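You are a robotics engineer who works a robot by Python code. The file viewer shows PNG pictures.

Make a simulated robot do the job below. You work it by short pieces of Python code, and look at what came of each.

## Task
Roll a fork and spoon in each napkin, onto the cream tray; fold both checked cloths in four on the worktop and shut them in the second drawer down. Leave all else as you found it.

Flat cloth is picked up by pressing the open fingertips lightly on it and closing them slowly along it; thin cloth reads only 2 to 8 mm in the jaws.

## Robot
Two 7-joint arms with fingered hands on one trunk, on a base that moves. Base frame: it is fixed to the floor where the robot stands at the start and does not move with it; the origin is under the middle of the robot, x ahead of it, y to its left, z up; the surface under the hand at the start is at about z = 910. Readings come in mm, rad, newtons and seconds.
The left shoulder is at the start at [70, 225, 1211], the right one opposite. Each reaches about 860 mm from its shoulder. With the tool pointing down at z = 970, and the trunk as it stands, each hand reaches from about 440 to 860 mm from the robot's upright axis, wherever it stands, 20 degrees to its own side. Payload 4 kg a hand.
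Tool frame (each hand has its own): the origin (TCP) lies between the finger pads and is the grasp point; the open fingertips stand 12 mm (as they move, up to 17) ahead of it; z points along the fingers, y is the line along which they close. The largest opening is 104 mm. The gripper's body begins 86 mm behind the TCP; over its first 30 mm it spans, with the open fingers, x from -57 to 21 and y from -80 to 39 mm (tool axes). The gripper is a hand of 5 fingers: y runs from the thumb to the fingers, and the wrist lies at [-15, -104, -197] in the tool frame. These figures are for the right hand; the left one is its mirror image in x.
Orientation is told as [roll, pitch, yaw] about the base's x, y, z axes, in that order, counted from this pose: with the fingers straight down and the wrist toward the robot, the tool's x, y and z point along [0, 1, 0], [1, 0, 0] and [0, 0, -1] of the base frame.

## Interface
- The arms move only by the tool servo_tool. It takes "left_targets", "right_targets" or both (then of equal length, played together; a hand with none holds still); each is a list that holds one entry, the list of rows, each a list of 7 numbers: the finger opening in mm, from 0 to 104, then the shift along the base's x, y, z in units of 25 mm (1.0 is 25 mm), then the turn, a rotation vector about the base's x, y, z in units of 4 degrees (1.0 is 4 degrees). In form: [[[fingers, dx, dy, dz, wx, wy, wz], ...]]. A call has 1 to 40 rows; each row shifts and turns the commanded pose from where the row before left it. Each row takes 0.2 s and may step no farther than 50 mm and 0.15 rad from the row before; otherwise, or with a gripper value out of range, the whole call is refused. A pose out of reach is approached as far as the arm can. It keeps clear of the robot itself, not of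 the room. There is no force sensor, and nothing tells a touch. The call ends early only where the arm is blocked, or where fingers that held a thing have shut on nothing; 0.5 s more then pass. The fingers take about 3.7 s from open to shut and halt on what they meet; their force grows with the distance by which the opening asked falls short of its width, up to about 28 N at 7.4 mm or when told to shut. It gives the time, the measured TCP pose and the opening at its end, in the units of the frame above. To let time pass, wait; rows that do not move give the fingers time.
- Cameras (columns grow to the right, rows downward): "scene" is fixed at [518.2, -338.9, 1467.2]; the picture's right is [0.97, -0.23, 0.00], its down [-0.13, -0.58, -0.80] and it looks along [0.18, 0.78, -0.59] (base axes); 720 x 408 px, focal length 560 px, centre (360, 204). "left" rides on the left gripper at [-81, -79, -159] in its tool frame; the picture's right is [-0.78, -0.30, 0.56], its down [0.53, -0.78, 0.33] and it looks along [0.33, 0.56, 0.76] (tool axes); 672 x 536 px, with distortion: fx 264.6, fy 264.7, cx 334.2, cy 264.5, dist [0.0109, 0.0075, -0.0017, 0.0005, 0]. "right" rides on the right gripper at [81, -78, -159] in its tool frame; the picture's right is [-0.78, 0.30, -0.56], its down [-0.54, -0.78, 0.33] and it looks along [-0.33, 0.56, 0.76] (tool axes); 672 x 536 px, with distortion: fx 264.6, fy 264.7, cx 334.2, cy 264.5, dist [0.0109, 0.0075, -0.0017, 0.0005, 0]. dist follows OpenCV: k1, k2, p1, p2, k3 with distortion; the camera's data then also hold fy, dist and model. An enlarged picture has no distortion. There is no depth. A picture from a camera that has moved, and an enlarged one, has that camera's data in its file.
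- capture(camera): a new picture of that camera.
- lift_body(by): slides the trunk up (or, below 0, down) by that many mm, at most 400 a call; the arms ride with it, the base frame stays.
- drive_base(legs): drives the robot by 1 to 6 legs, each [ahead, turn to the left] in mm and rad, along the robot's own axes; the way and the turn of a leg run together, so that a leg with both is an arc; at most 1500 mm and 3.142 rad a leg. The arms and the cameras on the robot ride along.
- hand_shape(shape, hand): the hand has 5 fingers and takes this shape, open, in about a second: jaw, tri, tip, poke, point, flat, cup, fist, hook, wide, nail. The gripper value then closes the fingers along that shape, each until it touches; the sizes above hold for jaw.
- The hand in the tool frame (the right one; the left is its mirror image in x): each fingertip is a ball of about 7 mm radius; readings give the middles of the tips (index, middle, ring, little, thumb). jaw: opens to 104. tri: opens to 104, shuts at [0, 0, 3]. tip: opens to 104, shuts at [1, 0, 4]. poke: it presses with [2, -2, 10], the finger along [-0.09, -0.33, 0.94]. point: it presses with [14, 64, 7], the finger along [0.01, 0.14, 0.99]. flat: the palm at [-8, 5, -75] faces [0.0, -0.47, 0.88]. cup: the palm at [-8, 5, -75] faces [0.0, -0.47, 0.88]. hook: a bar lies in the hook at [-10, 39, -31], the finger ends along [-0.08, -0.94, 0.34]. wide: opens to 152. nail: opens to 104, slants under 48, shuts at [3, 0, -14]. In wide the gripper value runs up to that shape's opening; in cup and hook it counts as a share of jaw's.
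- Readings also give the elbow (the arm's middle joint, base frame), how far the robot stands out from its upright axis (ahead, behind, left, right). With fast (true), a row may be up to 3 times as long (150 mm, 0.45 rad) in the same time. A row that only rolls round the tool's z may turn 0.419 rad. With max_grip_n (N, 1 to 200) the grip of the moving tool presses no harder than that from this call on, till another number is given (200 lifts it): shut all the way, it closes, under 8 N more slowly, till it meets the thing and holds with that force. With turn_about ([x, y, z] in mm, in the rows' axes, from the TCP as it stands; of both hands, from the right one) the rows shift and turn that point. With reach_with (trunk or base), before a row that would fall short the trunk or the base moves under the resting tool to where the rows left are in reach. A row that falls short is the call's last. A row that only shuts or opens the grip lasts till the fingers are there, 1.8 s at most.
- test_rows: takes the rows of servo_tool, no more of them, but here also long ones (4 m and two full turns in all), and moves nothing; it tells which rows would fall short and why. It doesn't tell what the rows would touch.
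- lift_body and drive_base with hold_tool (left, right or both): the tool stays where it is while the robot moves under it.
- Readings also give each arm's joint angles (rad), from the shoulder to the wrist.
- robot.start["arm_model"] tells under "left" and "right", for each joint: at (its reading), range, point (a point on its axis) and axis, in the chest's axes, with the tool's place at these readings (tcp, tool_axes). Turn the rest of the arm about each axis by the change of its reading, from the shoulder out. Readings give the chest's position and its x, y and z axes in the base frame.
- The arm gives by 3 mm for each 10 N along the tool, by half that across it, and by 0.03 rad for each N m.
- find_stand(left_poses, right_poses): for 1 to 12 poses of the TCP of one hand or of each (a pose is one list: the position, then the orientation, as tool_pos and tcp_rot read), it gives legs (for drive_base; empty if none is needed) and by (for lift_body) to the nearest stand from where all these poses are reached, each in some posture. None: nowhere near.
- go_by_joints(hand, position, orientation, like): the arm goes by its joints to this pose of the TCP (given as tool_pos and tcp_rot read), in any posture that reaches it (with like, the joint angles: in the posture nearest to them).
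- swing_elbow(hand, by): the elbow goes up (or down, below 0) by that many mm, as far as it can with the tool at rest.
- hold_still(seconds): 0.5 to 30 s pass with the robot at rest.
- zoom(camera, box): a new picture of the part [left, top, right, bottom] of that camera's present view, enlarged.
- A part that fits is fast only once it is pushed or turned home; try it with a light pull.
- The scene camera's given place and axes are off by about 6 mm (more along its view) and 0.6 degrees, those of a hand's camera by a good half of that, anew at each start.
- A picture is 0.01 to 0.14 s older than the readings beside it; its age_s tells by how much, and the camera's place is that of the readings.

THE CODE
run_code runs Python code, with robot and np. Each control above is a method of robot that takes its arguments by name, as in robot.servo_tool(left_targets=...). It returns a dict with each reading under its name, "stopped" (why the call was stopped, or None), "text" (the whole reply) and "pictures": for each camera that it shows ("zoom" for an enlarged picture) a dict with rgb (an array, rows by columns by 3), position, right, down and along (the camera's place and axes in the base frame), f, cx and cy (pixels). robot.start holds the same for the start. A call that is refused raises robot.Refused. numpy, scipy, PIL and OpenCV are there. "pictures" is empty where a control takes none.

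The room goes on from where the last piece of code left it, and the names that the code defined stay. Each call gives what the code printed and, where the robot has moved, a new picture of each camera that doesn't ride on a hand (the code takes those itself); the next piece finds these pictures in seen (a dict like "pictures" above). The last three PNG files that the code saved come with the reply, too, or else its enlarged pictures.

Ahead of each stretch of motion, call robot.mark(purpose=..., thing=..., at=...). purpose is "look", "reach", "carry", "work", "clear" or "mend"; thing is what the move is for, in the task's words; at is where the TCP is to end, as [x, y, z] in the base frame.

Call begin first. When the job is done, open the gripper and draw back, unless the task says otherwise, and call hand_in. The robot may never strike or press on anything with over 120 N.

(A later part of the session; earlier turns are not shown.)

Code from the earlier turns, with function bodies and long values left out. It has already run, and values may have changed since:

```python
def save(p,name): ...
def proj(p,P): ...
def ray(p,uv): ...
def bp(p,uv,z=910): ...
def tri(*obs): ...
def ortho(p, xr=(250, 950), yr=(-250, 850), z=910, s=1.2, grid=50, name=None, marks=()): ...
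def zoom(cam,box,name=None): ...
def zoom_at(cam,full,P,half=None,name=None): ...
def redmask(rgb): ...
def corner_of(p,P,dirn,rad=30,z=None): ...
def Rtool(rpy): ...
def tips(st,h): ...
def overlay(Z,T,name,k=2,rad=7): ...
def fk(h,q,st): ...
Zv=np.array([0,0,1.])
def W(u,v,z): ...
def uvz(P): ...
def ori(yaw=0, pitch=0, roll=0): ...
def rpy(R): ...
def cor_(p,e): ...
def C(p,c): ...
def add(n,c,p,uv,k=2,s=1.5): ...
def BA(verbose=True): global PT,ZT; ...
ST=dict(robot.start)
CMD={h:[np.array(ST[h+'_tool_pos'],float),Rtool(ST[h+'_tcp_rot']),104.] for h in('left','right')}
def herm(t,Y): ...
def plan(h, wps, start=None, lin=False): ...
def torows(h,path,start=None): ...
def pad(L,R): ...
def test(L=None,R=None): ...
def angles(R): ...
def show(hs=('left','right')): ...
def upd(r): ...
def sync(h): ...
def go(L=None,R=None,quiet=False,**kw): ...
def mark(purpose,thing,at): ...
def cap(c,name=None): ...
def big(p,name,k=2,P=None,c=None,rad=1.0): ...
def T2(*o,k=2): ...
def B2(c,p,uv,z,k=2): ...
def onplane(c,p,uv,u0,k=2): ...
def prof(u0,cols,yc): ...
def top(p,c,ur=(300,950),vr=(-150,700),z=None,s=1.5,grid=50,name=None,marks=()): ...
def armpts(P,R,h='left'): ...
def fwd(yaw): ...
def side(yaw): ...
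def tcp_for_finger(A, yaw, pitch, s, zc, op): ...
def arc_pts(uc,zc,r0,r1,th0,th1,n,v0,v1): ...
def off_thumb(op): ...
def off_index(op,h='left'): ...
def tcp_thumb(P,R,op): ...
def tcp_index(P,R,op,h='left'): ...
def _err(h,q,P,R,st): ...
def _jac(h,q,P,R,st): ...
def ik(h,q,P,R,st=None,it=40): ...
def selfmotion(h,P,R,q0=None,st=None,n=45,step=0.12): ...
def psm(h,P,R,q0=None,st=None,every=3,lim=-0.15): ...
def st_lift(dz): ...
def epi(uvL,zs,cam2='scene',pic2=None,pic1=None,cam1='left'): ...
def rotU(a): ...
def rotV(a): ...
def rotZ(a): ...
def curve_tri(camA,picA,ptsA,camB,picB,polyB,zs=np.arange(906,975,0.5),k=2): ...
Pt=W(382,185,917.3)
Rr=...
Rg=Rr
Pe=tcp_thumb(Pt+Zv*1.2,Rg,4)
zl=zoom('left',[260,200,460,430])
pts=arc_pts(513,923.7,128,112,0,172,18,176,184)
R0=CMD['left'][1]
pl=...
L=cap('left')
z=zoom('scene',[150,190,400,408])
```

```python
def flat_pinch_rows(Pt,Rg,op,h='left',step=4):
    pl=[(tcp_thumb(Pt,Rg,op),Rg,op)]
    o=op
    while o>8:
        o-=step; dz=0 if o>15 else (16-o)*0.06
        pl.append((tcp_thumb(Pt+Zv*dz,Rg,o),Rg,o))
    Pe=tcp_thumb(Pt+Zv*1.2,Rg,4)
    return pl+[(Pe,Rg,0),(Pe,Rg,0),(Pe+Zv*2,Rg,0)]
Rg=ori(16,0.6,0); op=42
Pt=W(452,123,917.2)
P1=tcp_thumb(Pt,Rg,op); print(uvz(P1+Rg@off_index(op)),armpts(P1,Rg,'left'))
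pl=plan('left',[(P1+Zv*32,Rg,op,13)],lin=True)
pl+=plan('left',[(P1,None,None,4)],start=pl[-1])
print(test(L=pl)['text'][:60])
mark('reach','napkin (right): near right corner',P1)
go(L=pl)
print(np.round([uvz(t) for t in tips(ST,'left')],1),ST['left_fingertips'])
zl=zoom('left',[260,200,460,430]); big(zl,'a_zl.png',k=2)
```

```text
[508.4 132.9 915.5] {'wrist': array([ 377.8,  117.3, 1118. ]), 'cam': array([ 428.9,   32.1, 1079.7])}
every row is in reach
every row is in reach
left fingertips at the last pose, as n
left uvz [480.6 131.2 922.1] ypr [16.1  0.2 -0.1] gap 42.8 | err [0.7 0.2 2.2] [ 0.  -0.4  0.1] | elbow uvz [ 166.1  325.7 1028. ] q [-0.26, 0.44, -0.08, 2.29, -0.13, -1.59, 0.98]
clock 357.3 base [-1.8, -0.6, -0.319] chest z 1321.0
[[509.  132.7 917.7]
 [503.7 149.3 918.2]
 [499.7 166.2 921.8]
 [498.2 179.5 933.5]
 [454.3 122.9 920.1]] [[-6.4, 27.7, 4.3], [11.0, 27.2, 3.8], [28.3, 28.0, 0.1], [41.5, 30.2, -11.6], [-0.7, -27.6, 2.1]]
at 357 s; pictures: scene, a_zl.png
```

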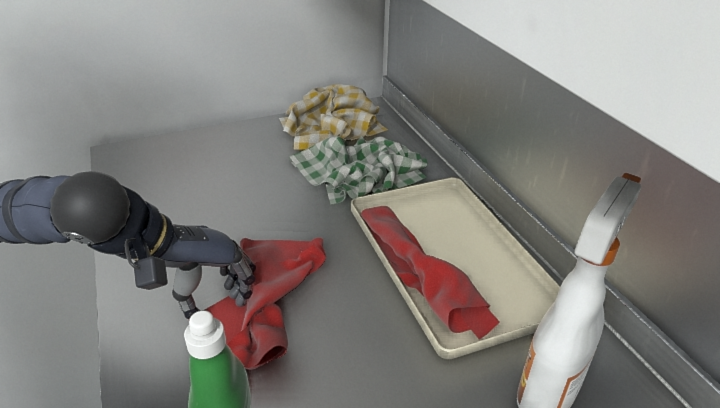

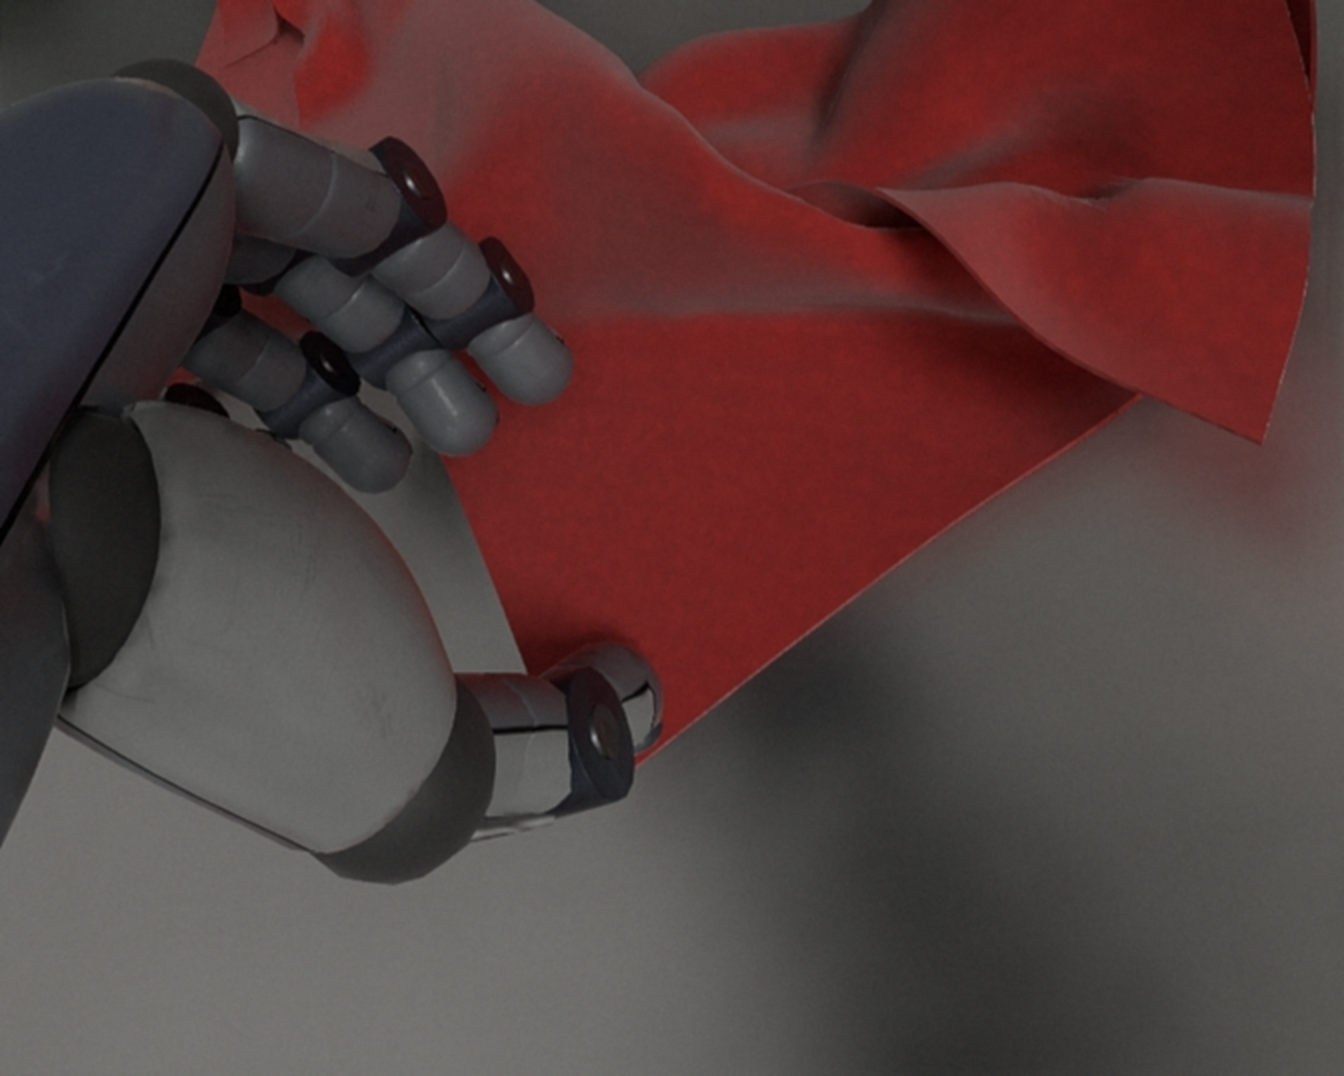

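```python
import inspect
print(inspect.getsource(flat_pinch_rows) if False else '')
show()
p=cap('scene'); big(p,'s.png',2)
pl=cap('left'); big(pl,'l.png',2)
print(CMD['left'] if 'left' in CMD else CMD)
rows=flat_pinch_rows(Pt,Rg,op)
for r in rows: print(np.round(uvz(r[0]),1), r[2])
```

```text
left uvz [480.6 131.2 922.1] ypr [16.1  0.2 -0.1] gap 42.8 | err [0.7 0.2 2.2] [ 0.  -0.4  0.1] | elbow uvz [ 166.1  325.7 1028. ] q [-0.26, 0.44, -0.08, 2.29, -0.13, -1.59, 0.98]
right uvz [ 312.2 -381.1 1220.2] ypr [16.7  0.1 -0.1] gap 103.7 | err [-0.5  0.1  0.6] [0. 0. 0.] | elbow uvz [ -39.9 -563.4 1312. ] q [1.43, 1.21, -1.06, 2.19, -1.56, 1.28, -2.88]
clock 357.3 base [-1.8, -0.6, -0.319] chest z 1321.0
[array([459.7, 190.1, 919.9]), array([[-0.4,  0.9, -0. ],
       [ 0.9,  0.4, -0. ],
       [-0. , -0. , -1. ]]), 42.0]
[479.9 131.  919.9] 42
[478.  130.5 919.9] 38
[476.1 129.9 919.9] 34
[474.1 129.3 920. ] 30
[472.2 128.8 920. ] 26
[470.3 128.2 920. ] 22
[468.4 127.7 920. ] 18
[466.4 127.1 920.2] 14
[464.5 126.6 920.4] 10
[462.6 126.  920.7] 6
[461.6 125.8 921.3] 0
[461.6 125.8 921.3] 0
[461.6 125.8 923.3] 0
at 357 s; pictures: s.png, l.png
```

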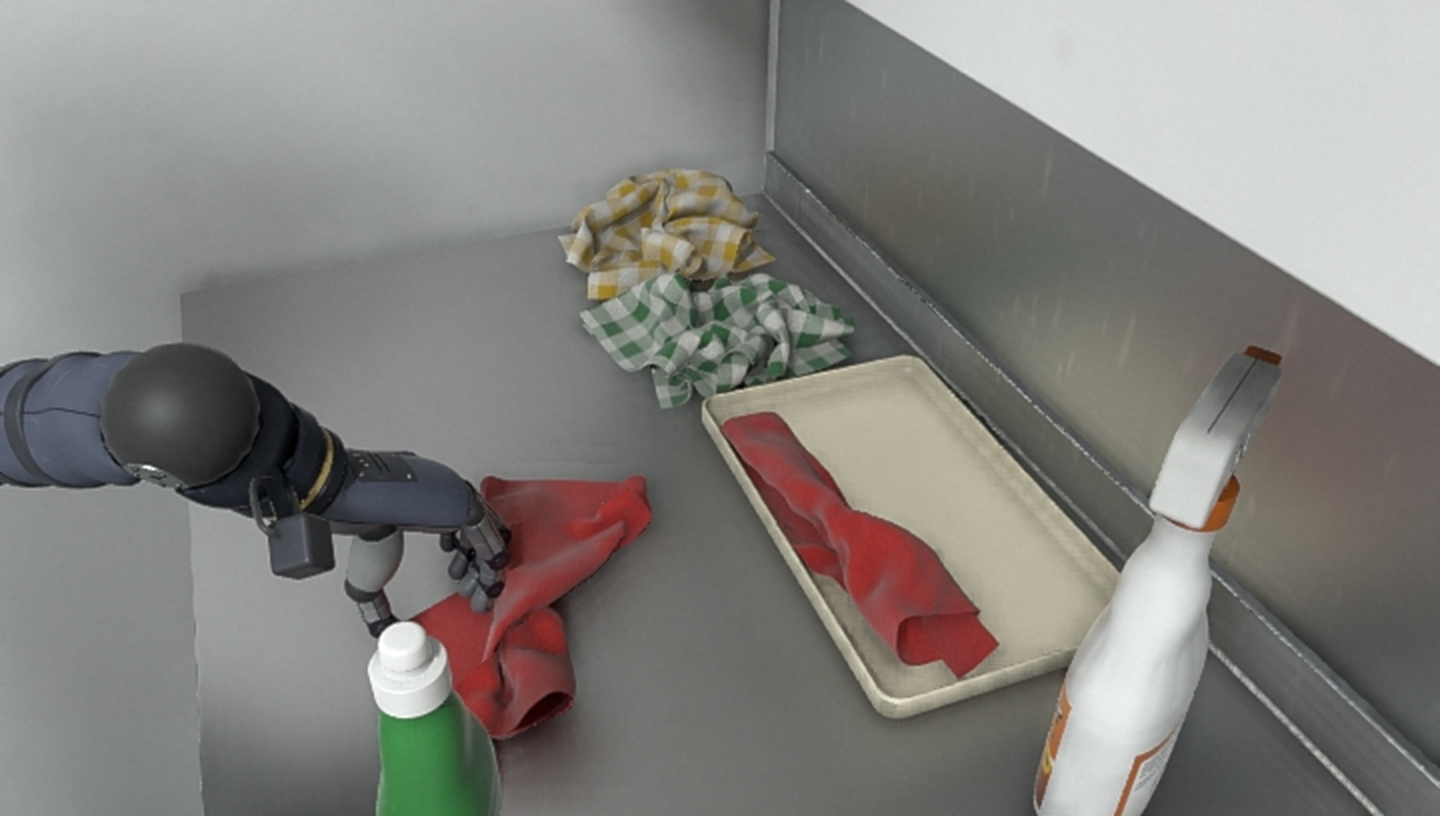

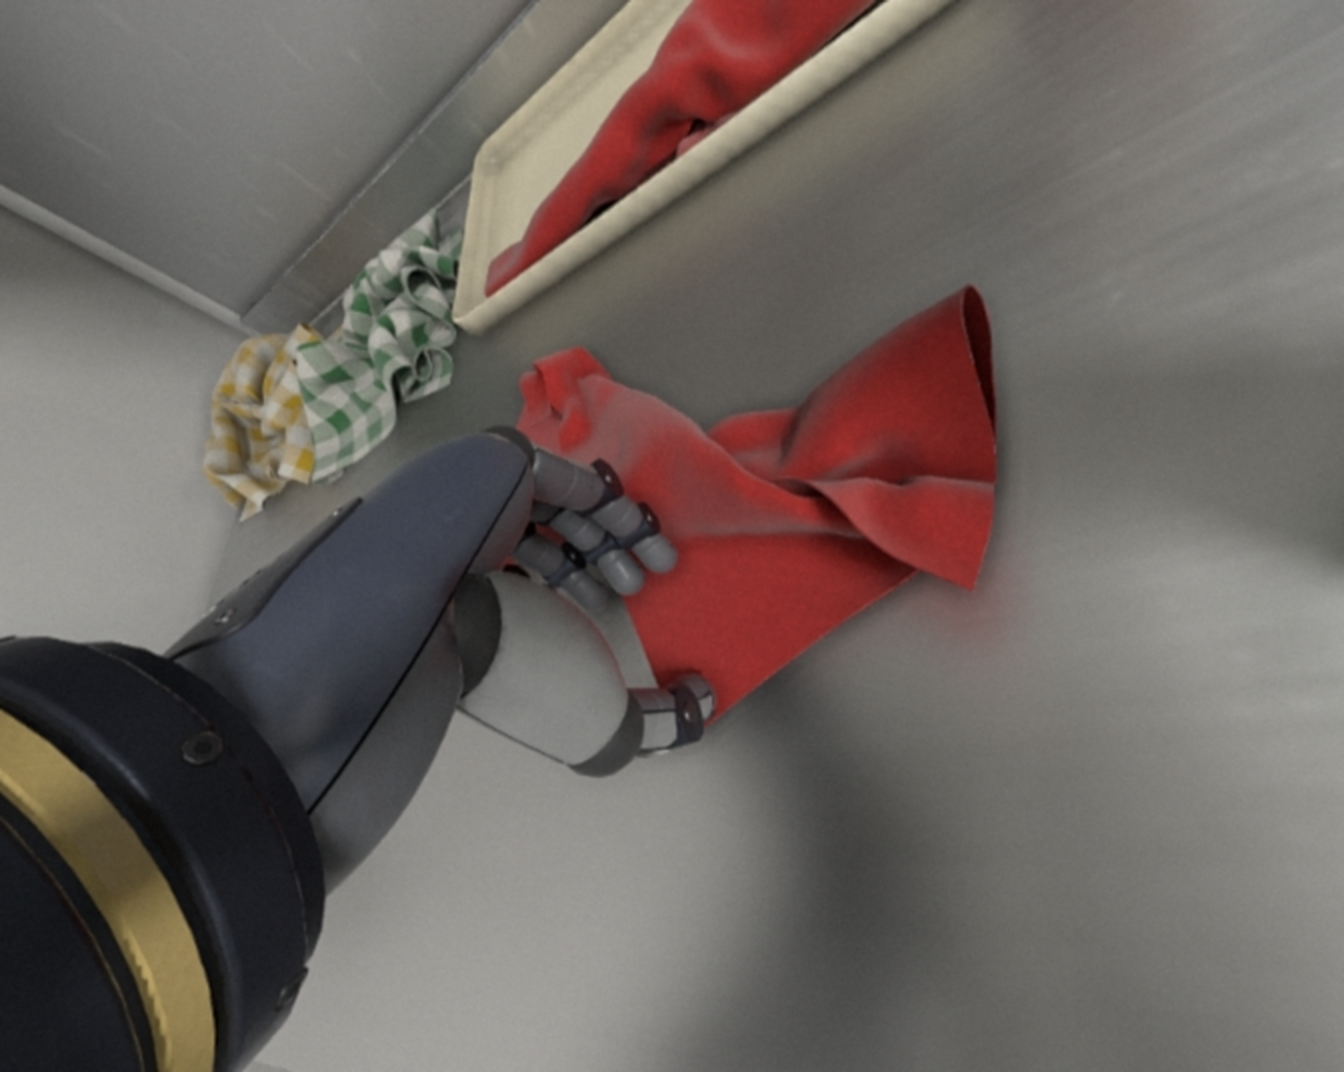

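```python
top(pl,'left',(400,720),(-40,300),z=915,s=3,grid=50,name='tl.png')
top(p,'scene',(400,720),(-40,300),z=915,s=3,grid=50,name='ts.png')
import inspect
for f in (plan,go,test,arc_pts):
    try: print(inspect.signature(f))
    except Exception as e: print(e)
```

```text
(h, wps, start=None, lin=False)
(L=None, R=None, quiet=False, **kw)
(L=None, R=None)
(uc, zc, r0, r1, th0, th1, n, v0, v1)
at 357 s; pictures: tl.png, ts.png
```

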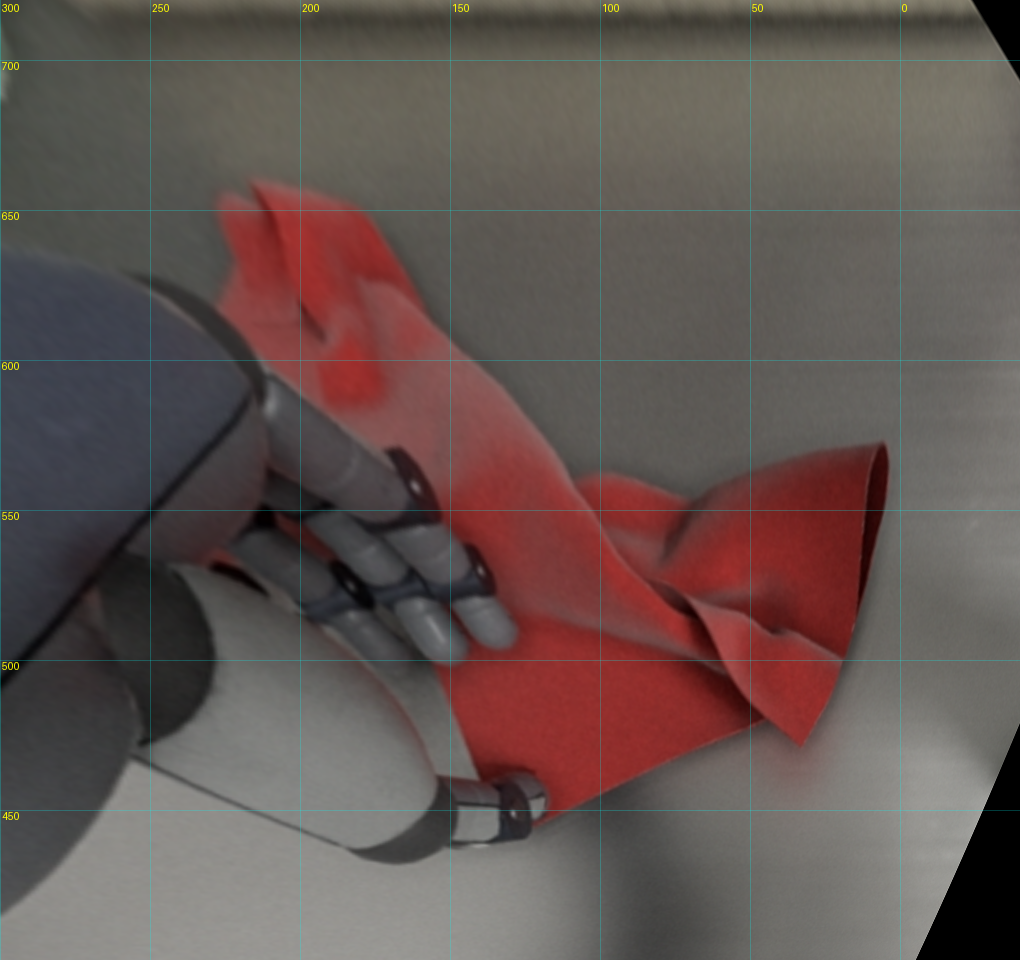

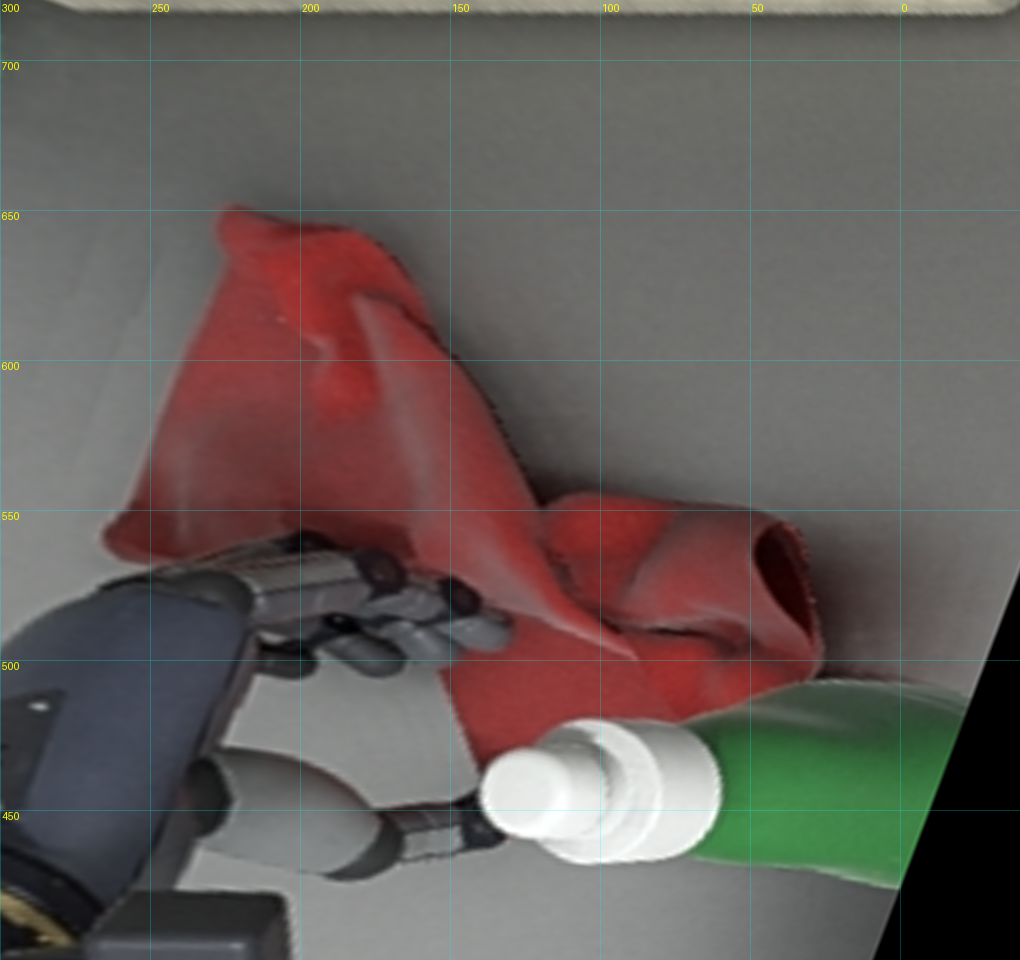

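```python
mark('reach','second napkin corner',W(461.6,125.8,923))
go(L=flat_pinch_rows(Pt,Rg,op),max_grip_n=12,quiet=True)
mark('work','second napkin corner',W(470,120,950))
go(L=plan('left',[(W(470,120,950),ori(12,0,0),0,3)]))
p=cap('scene'); pl=cap('left'); big(pl,'l.png',2); big(p,'s.png',2)
```

```text
left uvz [470.4 120.5 950.8] ypr [12.  -0.2 -0.3] gap 6.2 | err [0.4 0.5 0.8] [-0.2 -0.3 -0. ] | elbow uvz [ 171.3  327.1 1028. ] q [-0.25, 0.46, -0.08, 2.38, -0.09, -1.66, 0.92]
clock 361.6 base [-1.8, -0.6, -0.319] chest z 1321.0
at 362 s; pictures: scene, l.png, s.png
```

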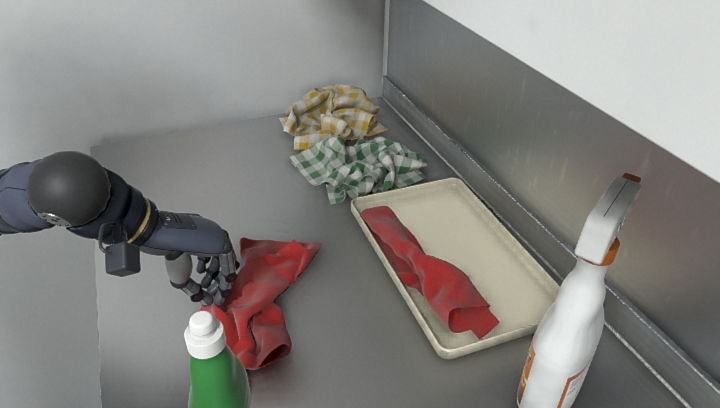

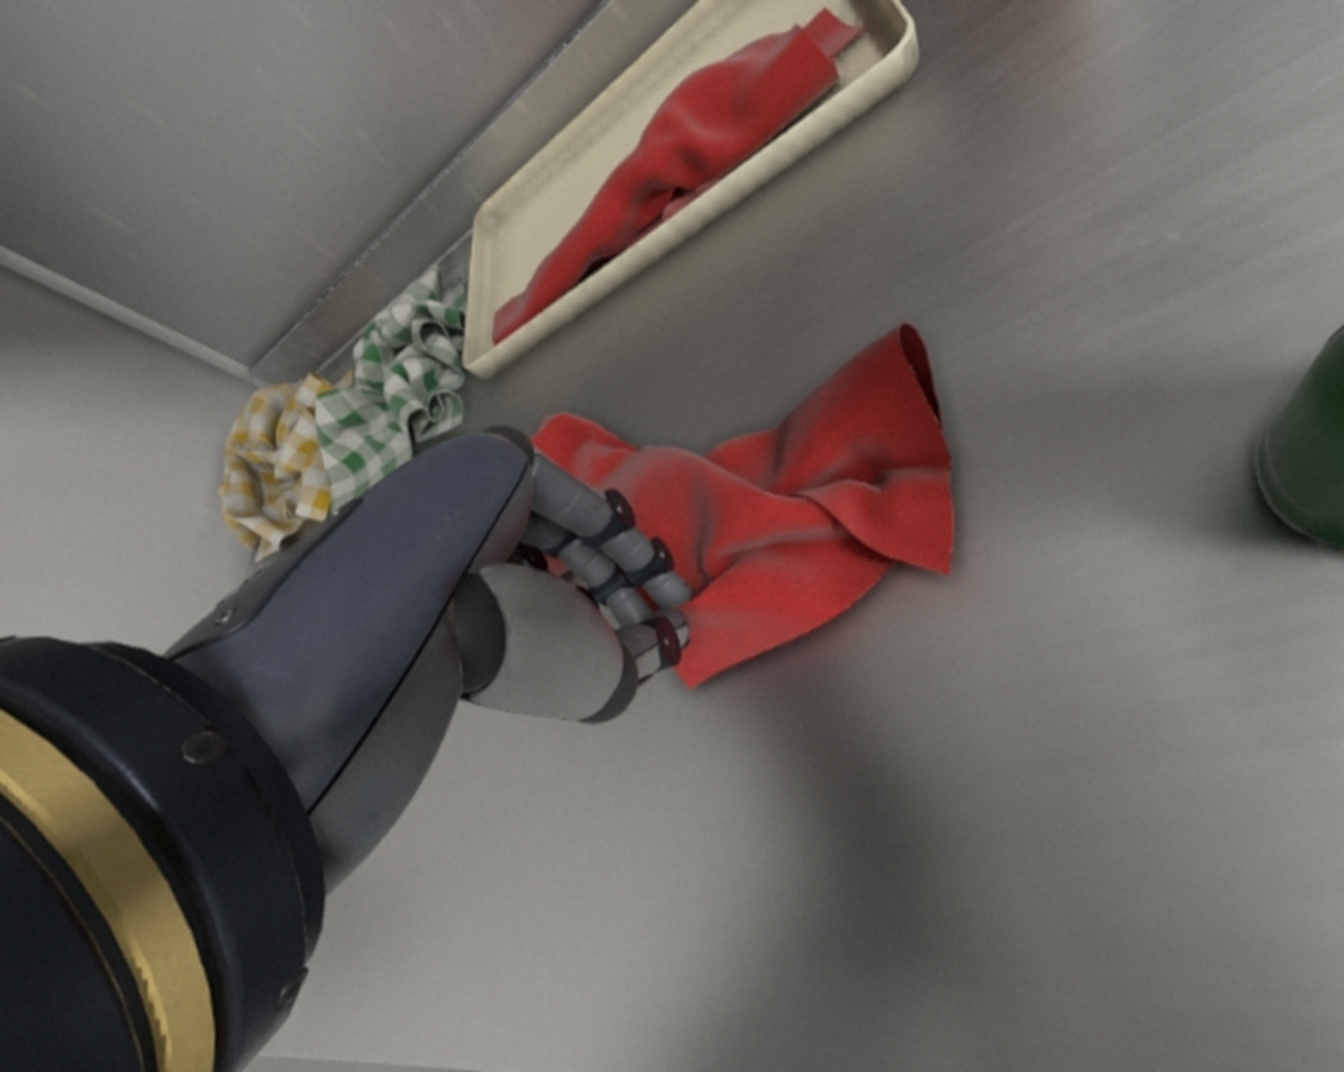

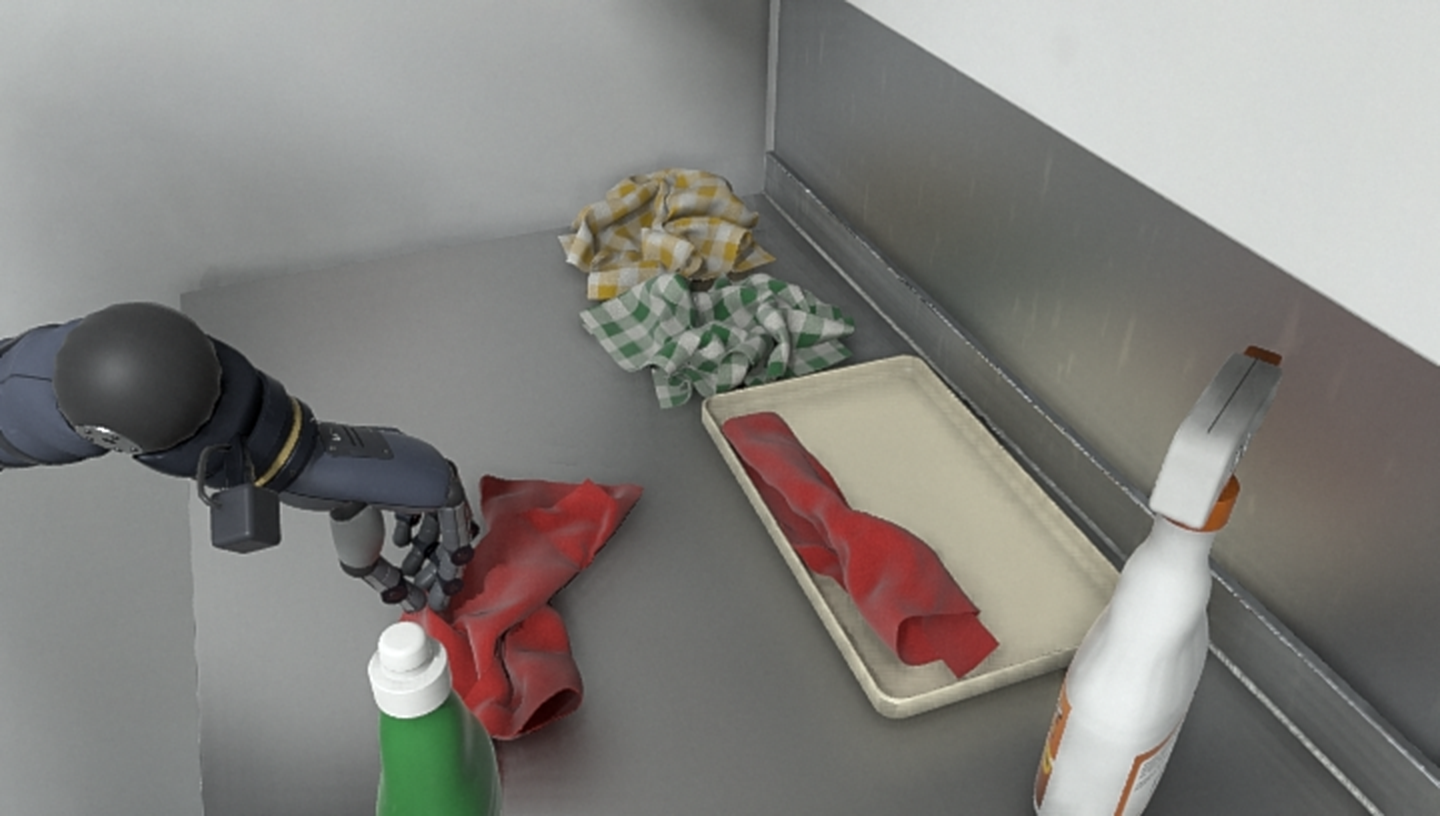

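```python
mark('work','second napkin corner',W(590,45,960))
wps=[(W(492,102,985),ori(4,0,0),0,2),(W(525,80,1000),ori(-6,0,0),0,2),(W(562,60,988),ori(-15,0,0),0,2),(W(590,45,962),ori(-22,0,0),0,2)]
rows=plan('left',wps)
for w in wps: print(armpts(w[0],w[1],'left'))
go(L=rows)
p=cap('scene'); pl=cap('left'); big(pl,'l.png',2); big(p,'s.png',2)
```

```text
{'wrist': array([ 387.2,  109.7, 1182. ]), 'cam': array([ 419.8,   15.8, 1144. ])}
{'wrist': array([ 423.1,  105.8, 1197. ]), 'cam': array([ 439. ,    7.6, 1159. ])}
{'wrist': array([ 465.4,  101.4, 1185. ]), 'cam': array([ 465.7,    1.9, 1147. ])}
{'wrist': array([ 499.2,   97.9, 1159. ]), 'cam': array([ 487.3,   -0.9, 1121. ])}
left uvz [591.   45.2 962.6] ypr [-21.9  -0.2   0.1] gap 6.0 | err [1.  0.2 0.6] [ 0.1 -0.3  0.1] | elbow uvz [ 294.4  303.5 1048. ] q [0.17, 0.57, -0.17, 1.99, 0.38, -1.4, 0.41]
clock 363.7 base [-1.8, -0.6, -0.319] chest z 1320.9
at 364 s; pictures: scene, l.png, s.png
```

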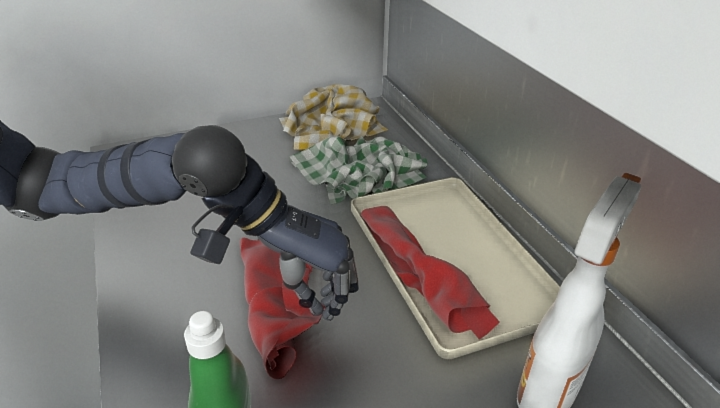

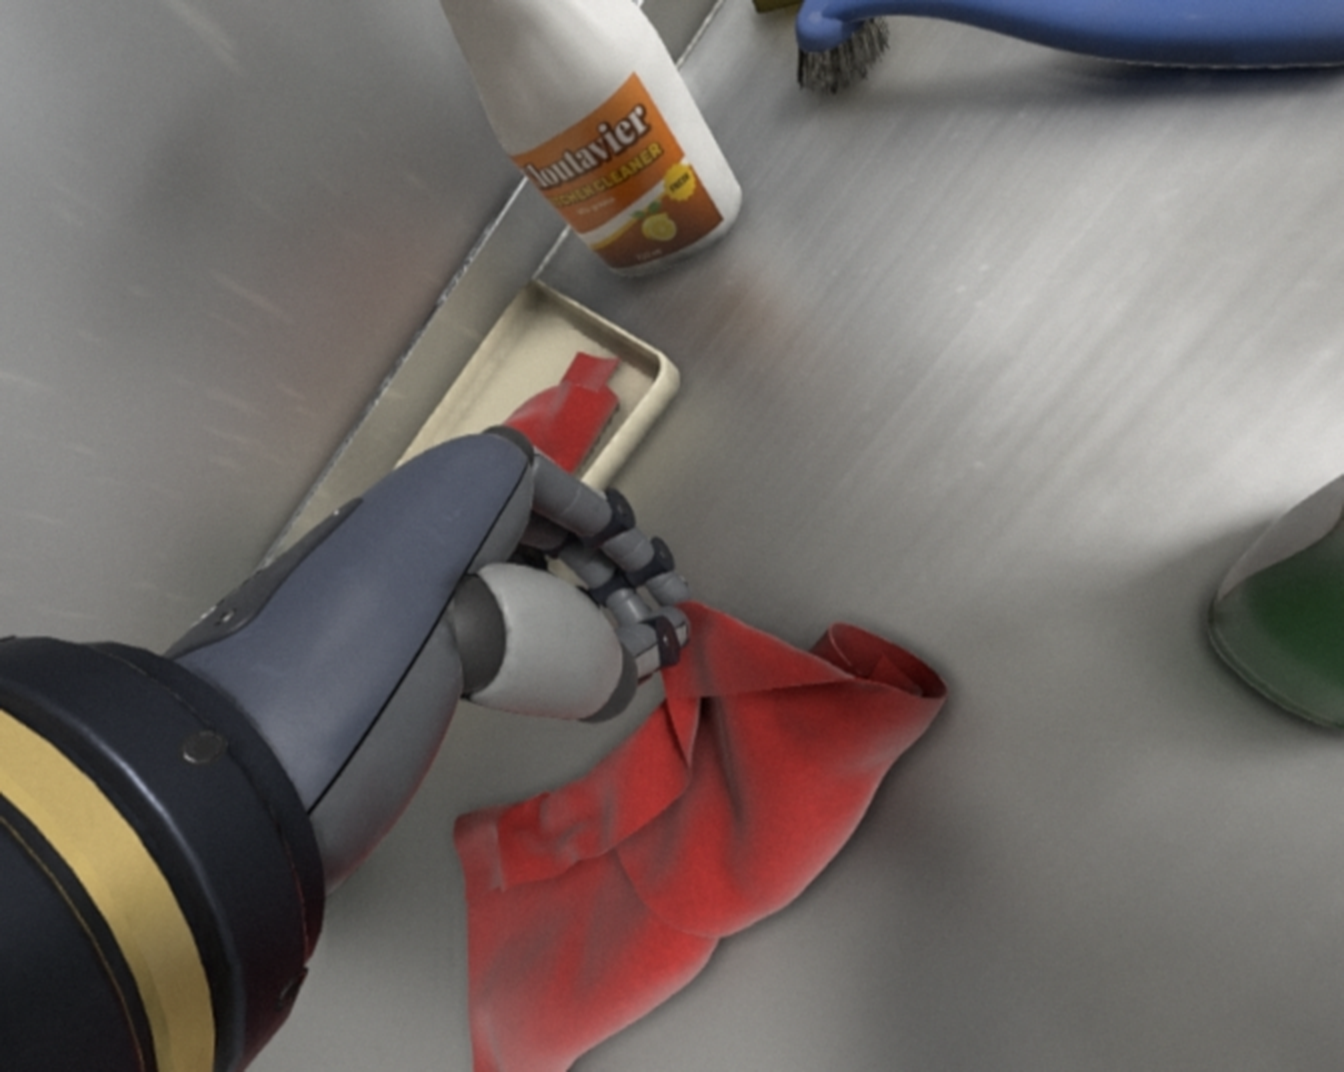

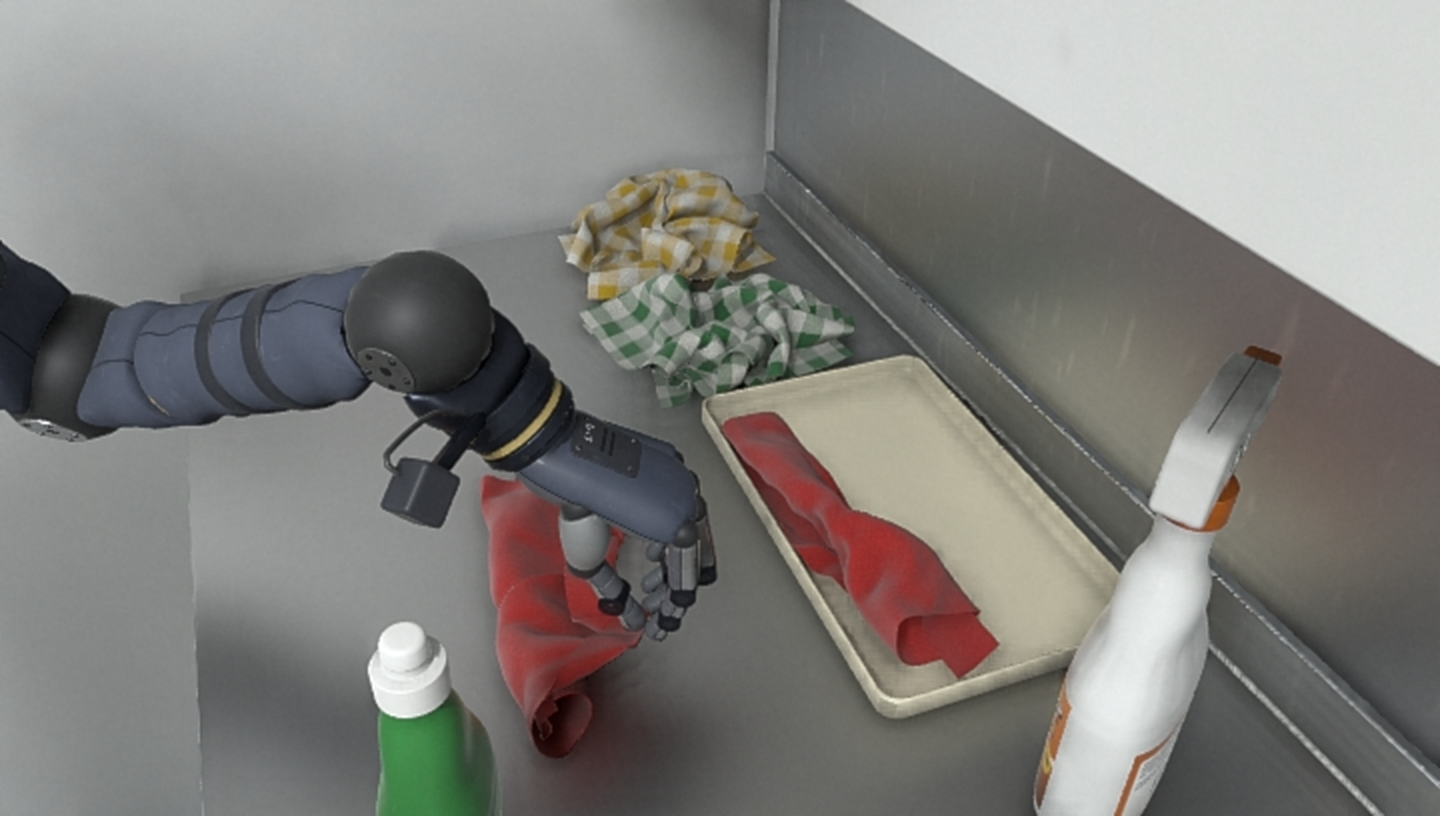

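```python
top(pl,'left',(460,700),(-30,290),z=920,s=3,grid=50,name='tl.png')
top(p,'scene',(460,700),(-30,290),z=920,s=3,grid=50,name='ts.png')
z=zoom('left',[220,260,500,520]); big(z,'zl.png',1)
```

```text
at 364 s; pictures: tl.png, ts.png, zl.png
```

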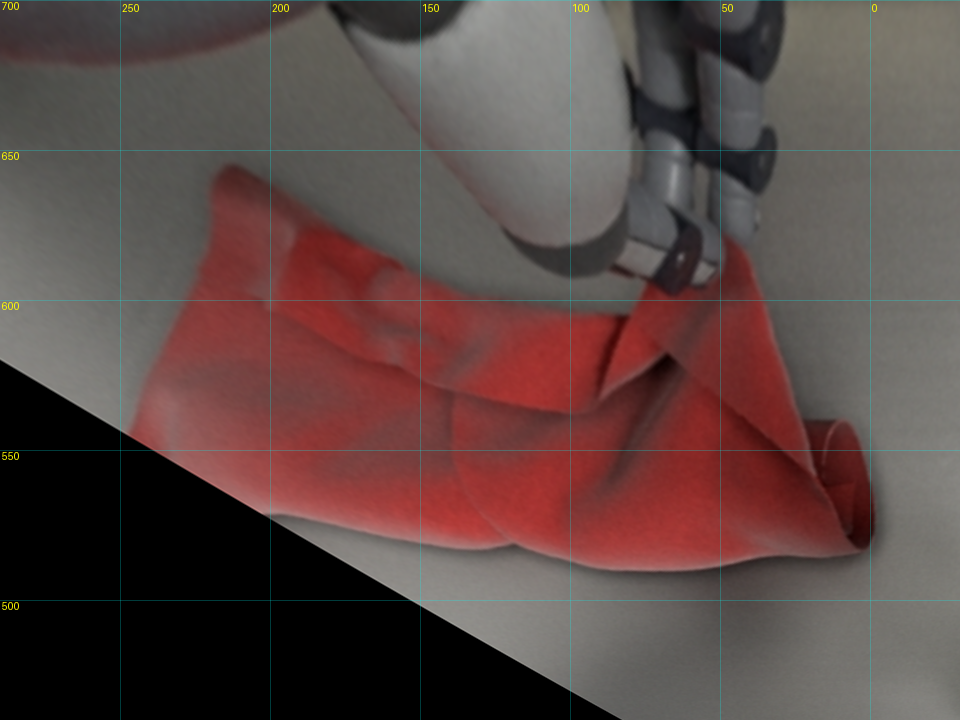

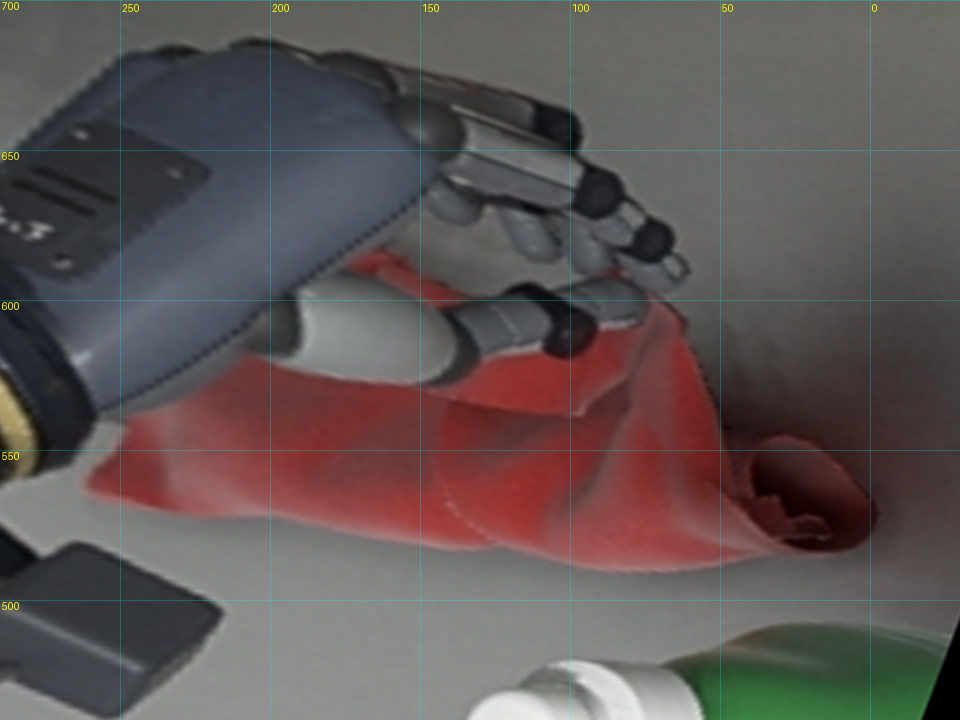

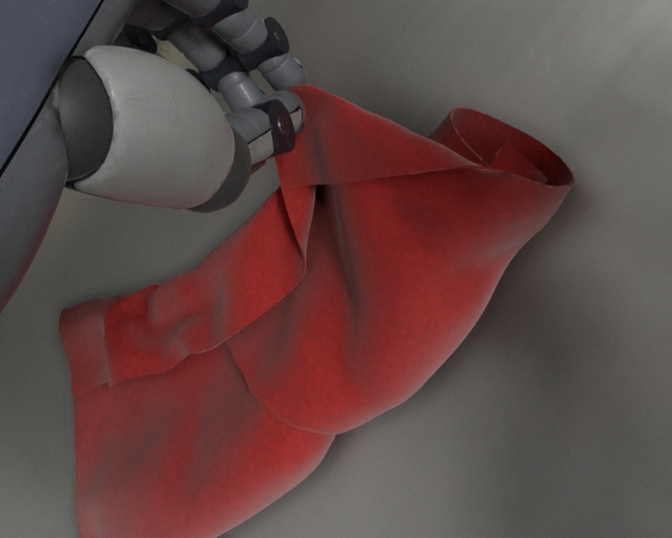

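```python
mark('work','second napkin corner',W(614,36,926))
go(L=plan('left',[(W(605,40,946),ori(-22,0,0),0,2),(W(614,36,926),ori(-22,0,0),0,2)]))
p=cap('scene'); pl=cap('left')
top(pl,'left',(460,700),(-30,290),z=920,s=3,grid=50,name='tl.png')
top(p,'scene',(460,700),(-30,290),z=920,s=3,grid=50,name='ts.png')
z=zoom('left',[220,260,500,520]); big(z,'zl.png',1)
```

```text
left uvz [614.9  35.7 926.7] ypr [-21.9  -0.2   0.1] gap 6.0 | err [ 0.9 -0.3  0.7] [ 0.1 -0.3  0.1] | elbow uvz [ 298.4  287.9 1044. ] q [0.2, 0.53, -0.21, 1.83, 0.35, -1.28, 0.38]
clock 364.9 base [-1.8, -0.6, -0.319] chest z 1320.9
at 366 s; pictures: scene, tl.png, ts.png, zl.png
```

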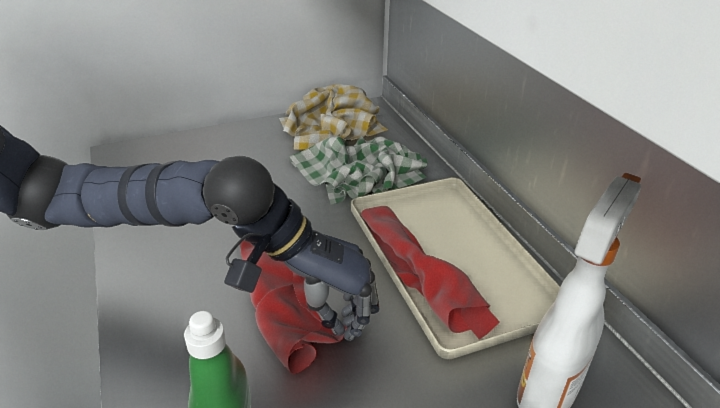

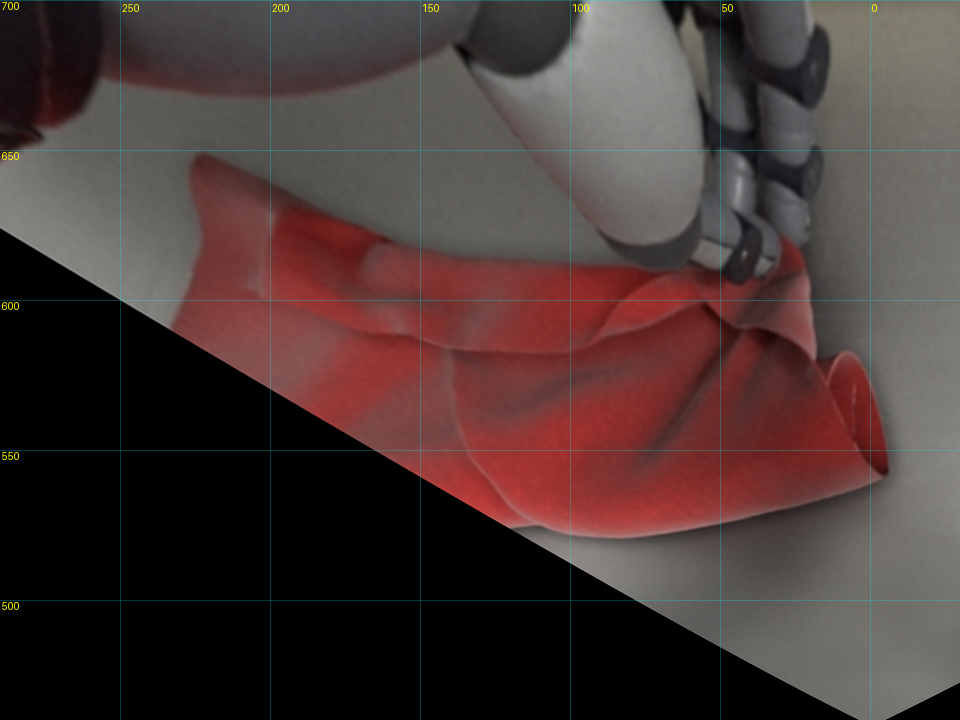

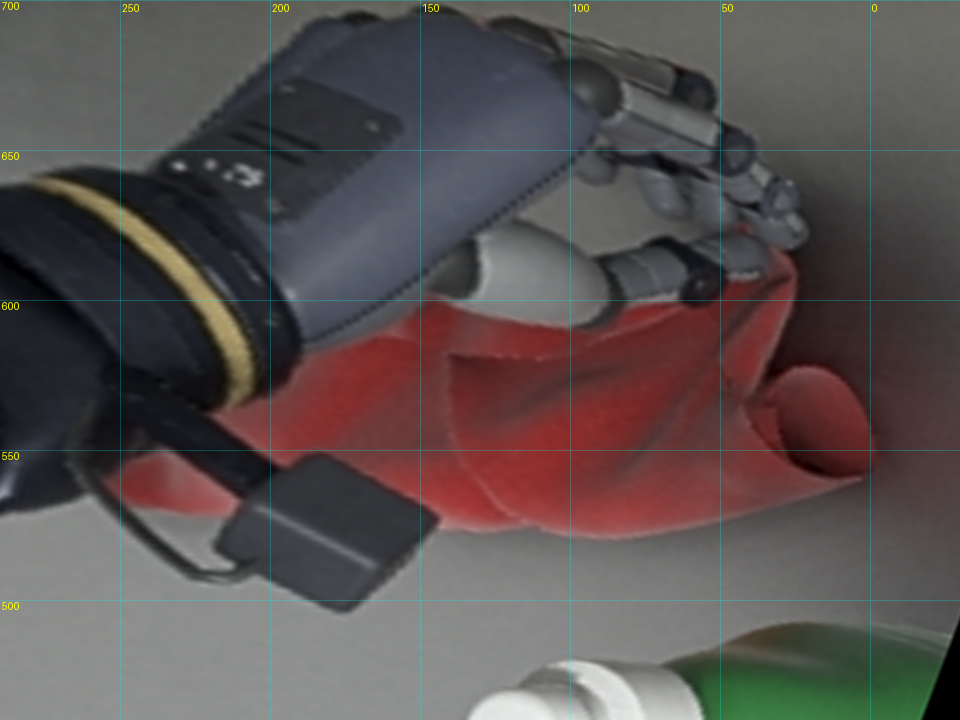

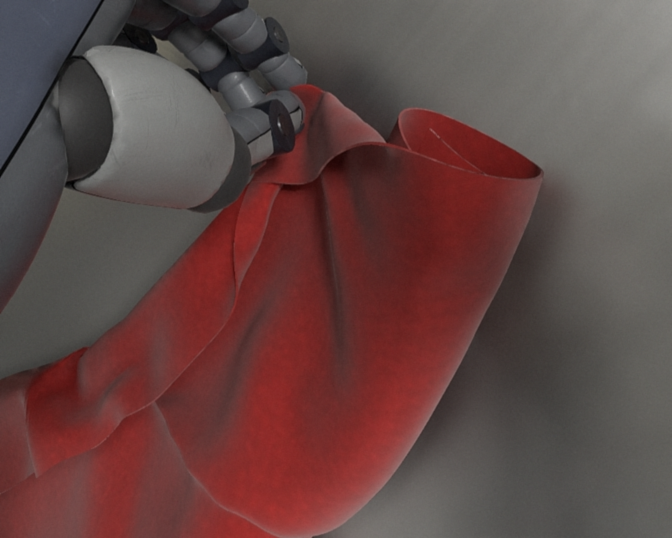

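```python
mark('clear','second napkin corner',W(560,105,990))
R0=ori(-22,0,0)
P0=CMD['left'][0]
f=fwd(-22)
rows=plan('left',[(P0+f*6,R0,14,1),(P0+f*11+Zv*2,R0,26,1),(P0+f*12+Zv*4,R0,28,1),(P0+f*12+Zv*30,R0,32,2),(W(600,60,990),ori(-14,0,0),50,2),(W(556,108,992),ori(2,0,0),70,3)])
go(L=rows)
p=cap('scene'); pl=cap('left')
top(pl,'left',(460,700),(-30,290),z=920,s=3,grid=50,name='tl.png')
top(p,'scene',(460,700),(-30,290),z=920,s=3,grid=50,name='ts.png')
big(pl,'l.png',2)
```

```text
left uvz [556.  108.2 993.1] ypr [ 2.1  0.1 -0.3] gap 69.2 | err [0.  0.2 1.1] [-0.3  0.1  0.1] | elbow uvz [ 261.5  314.7 1040. ] q [0.04, 0.55, -0.03, 2.21, 0.18, -1.67, 0.72]
clock 368.4 base [-1.8, -0.6, -0.319] chest z 1320.9
at 368 s; pictures: scene, tl.png, ts.png, l.png
```

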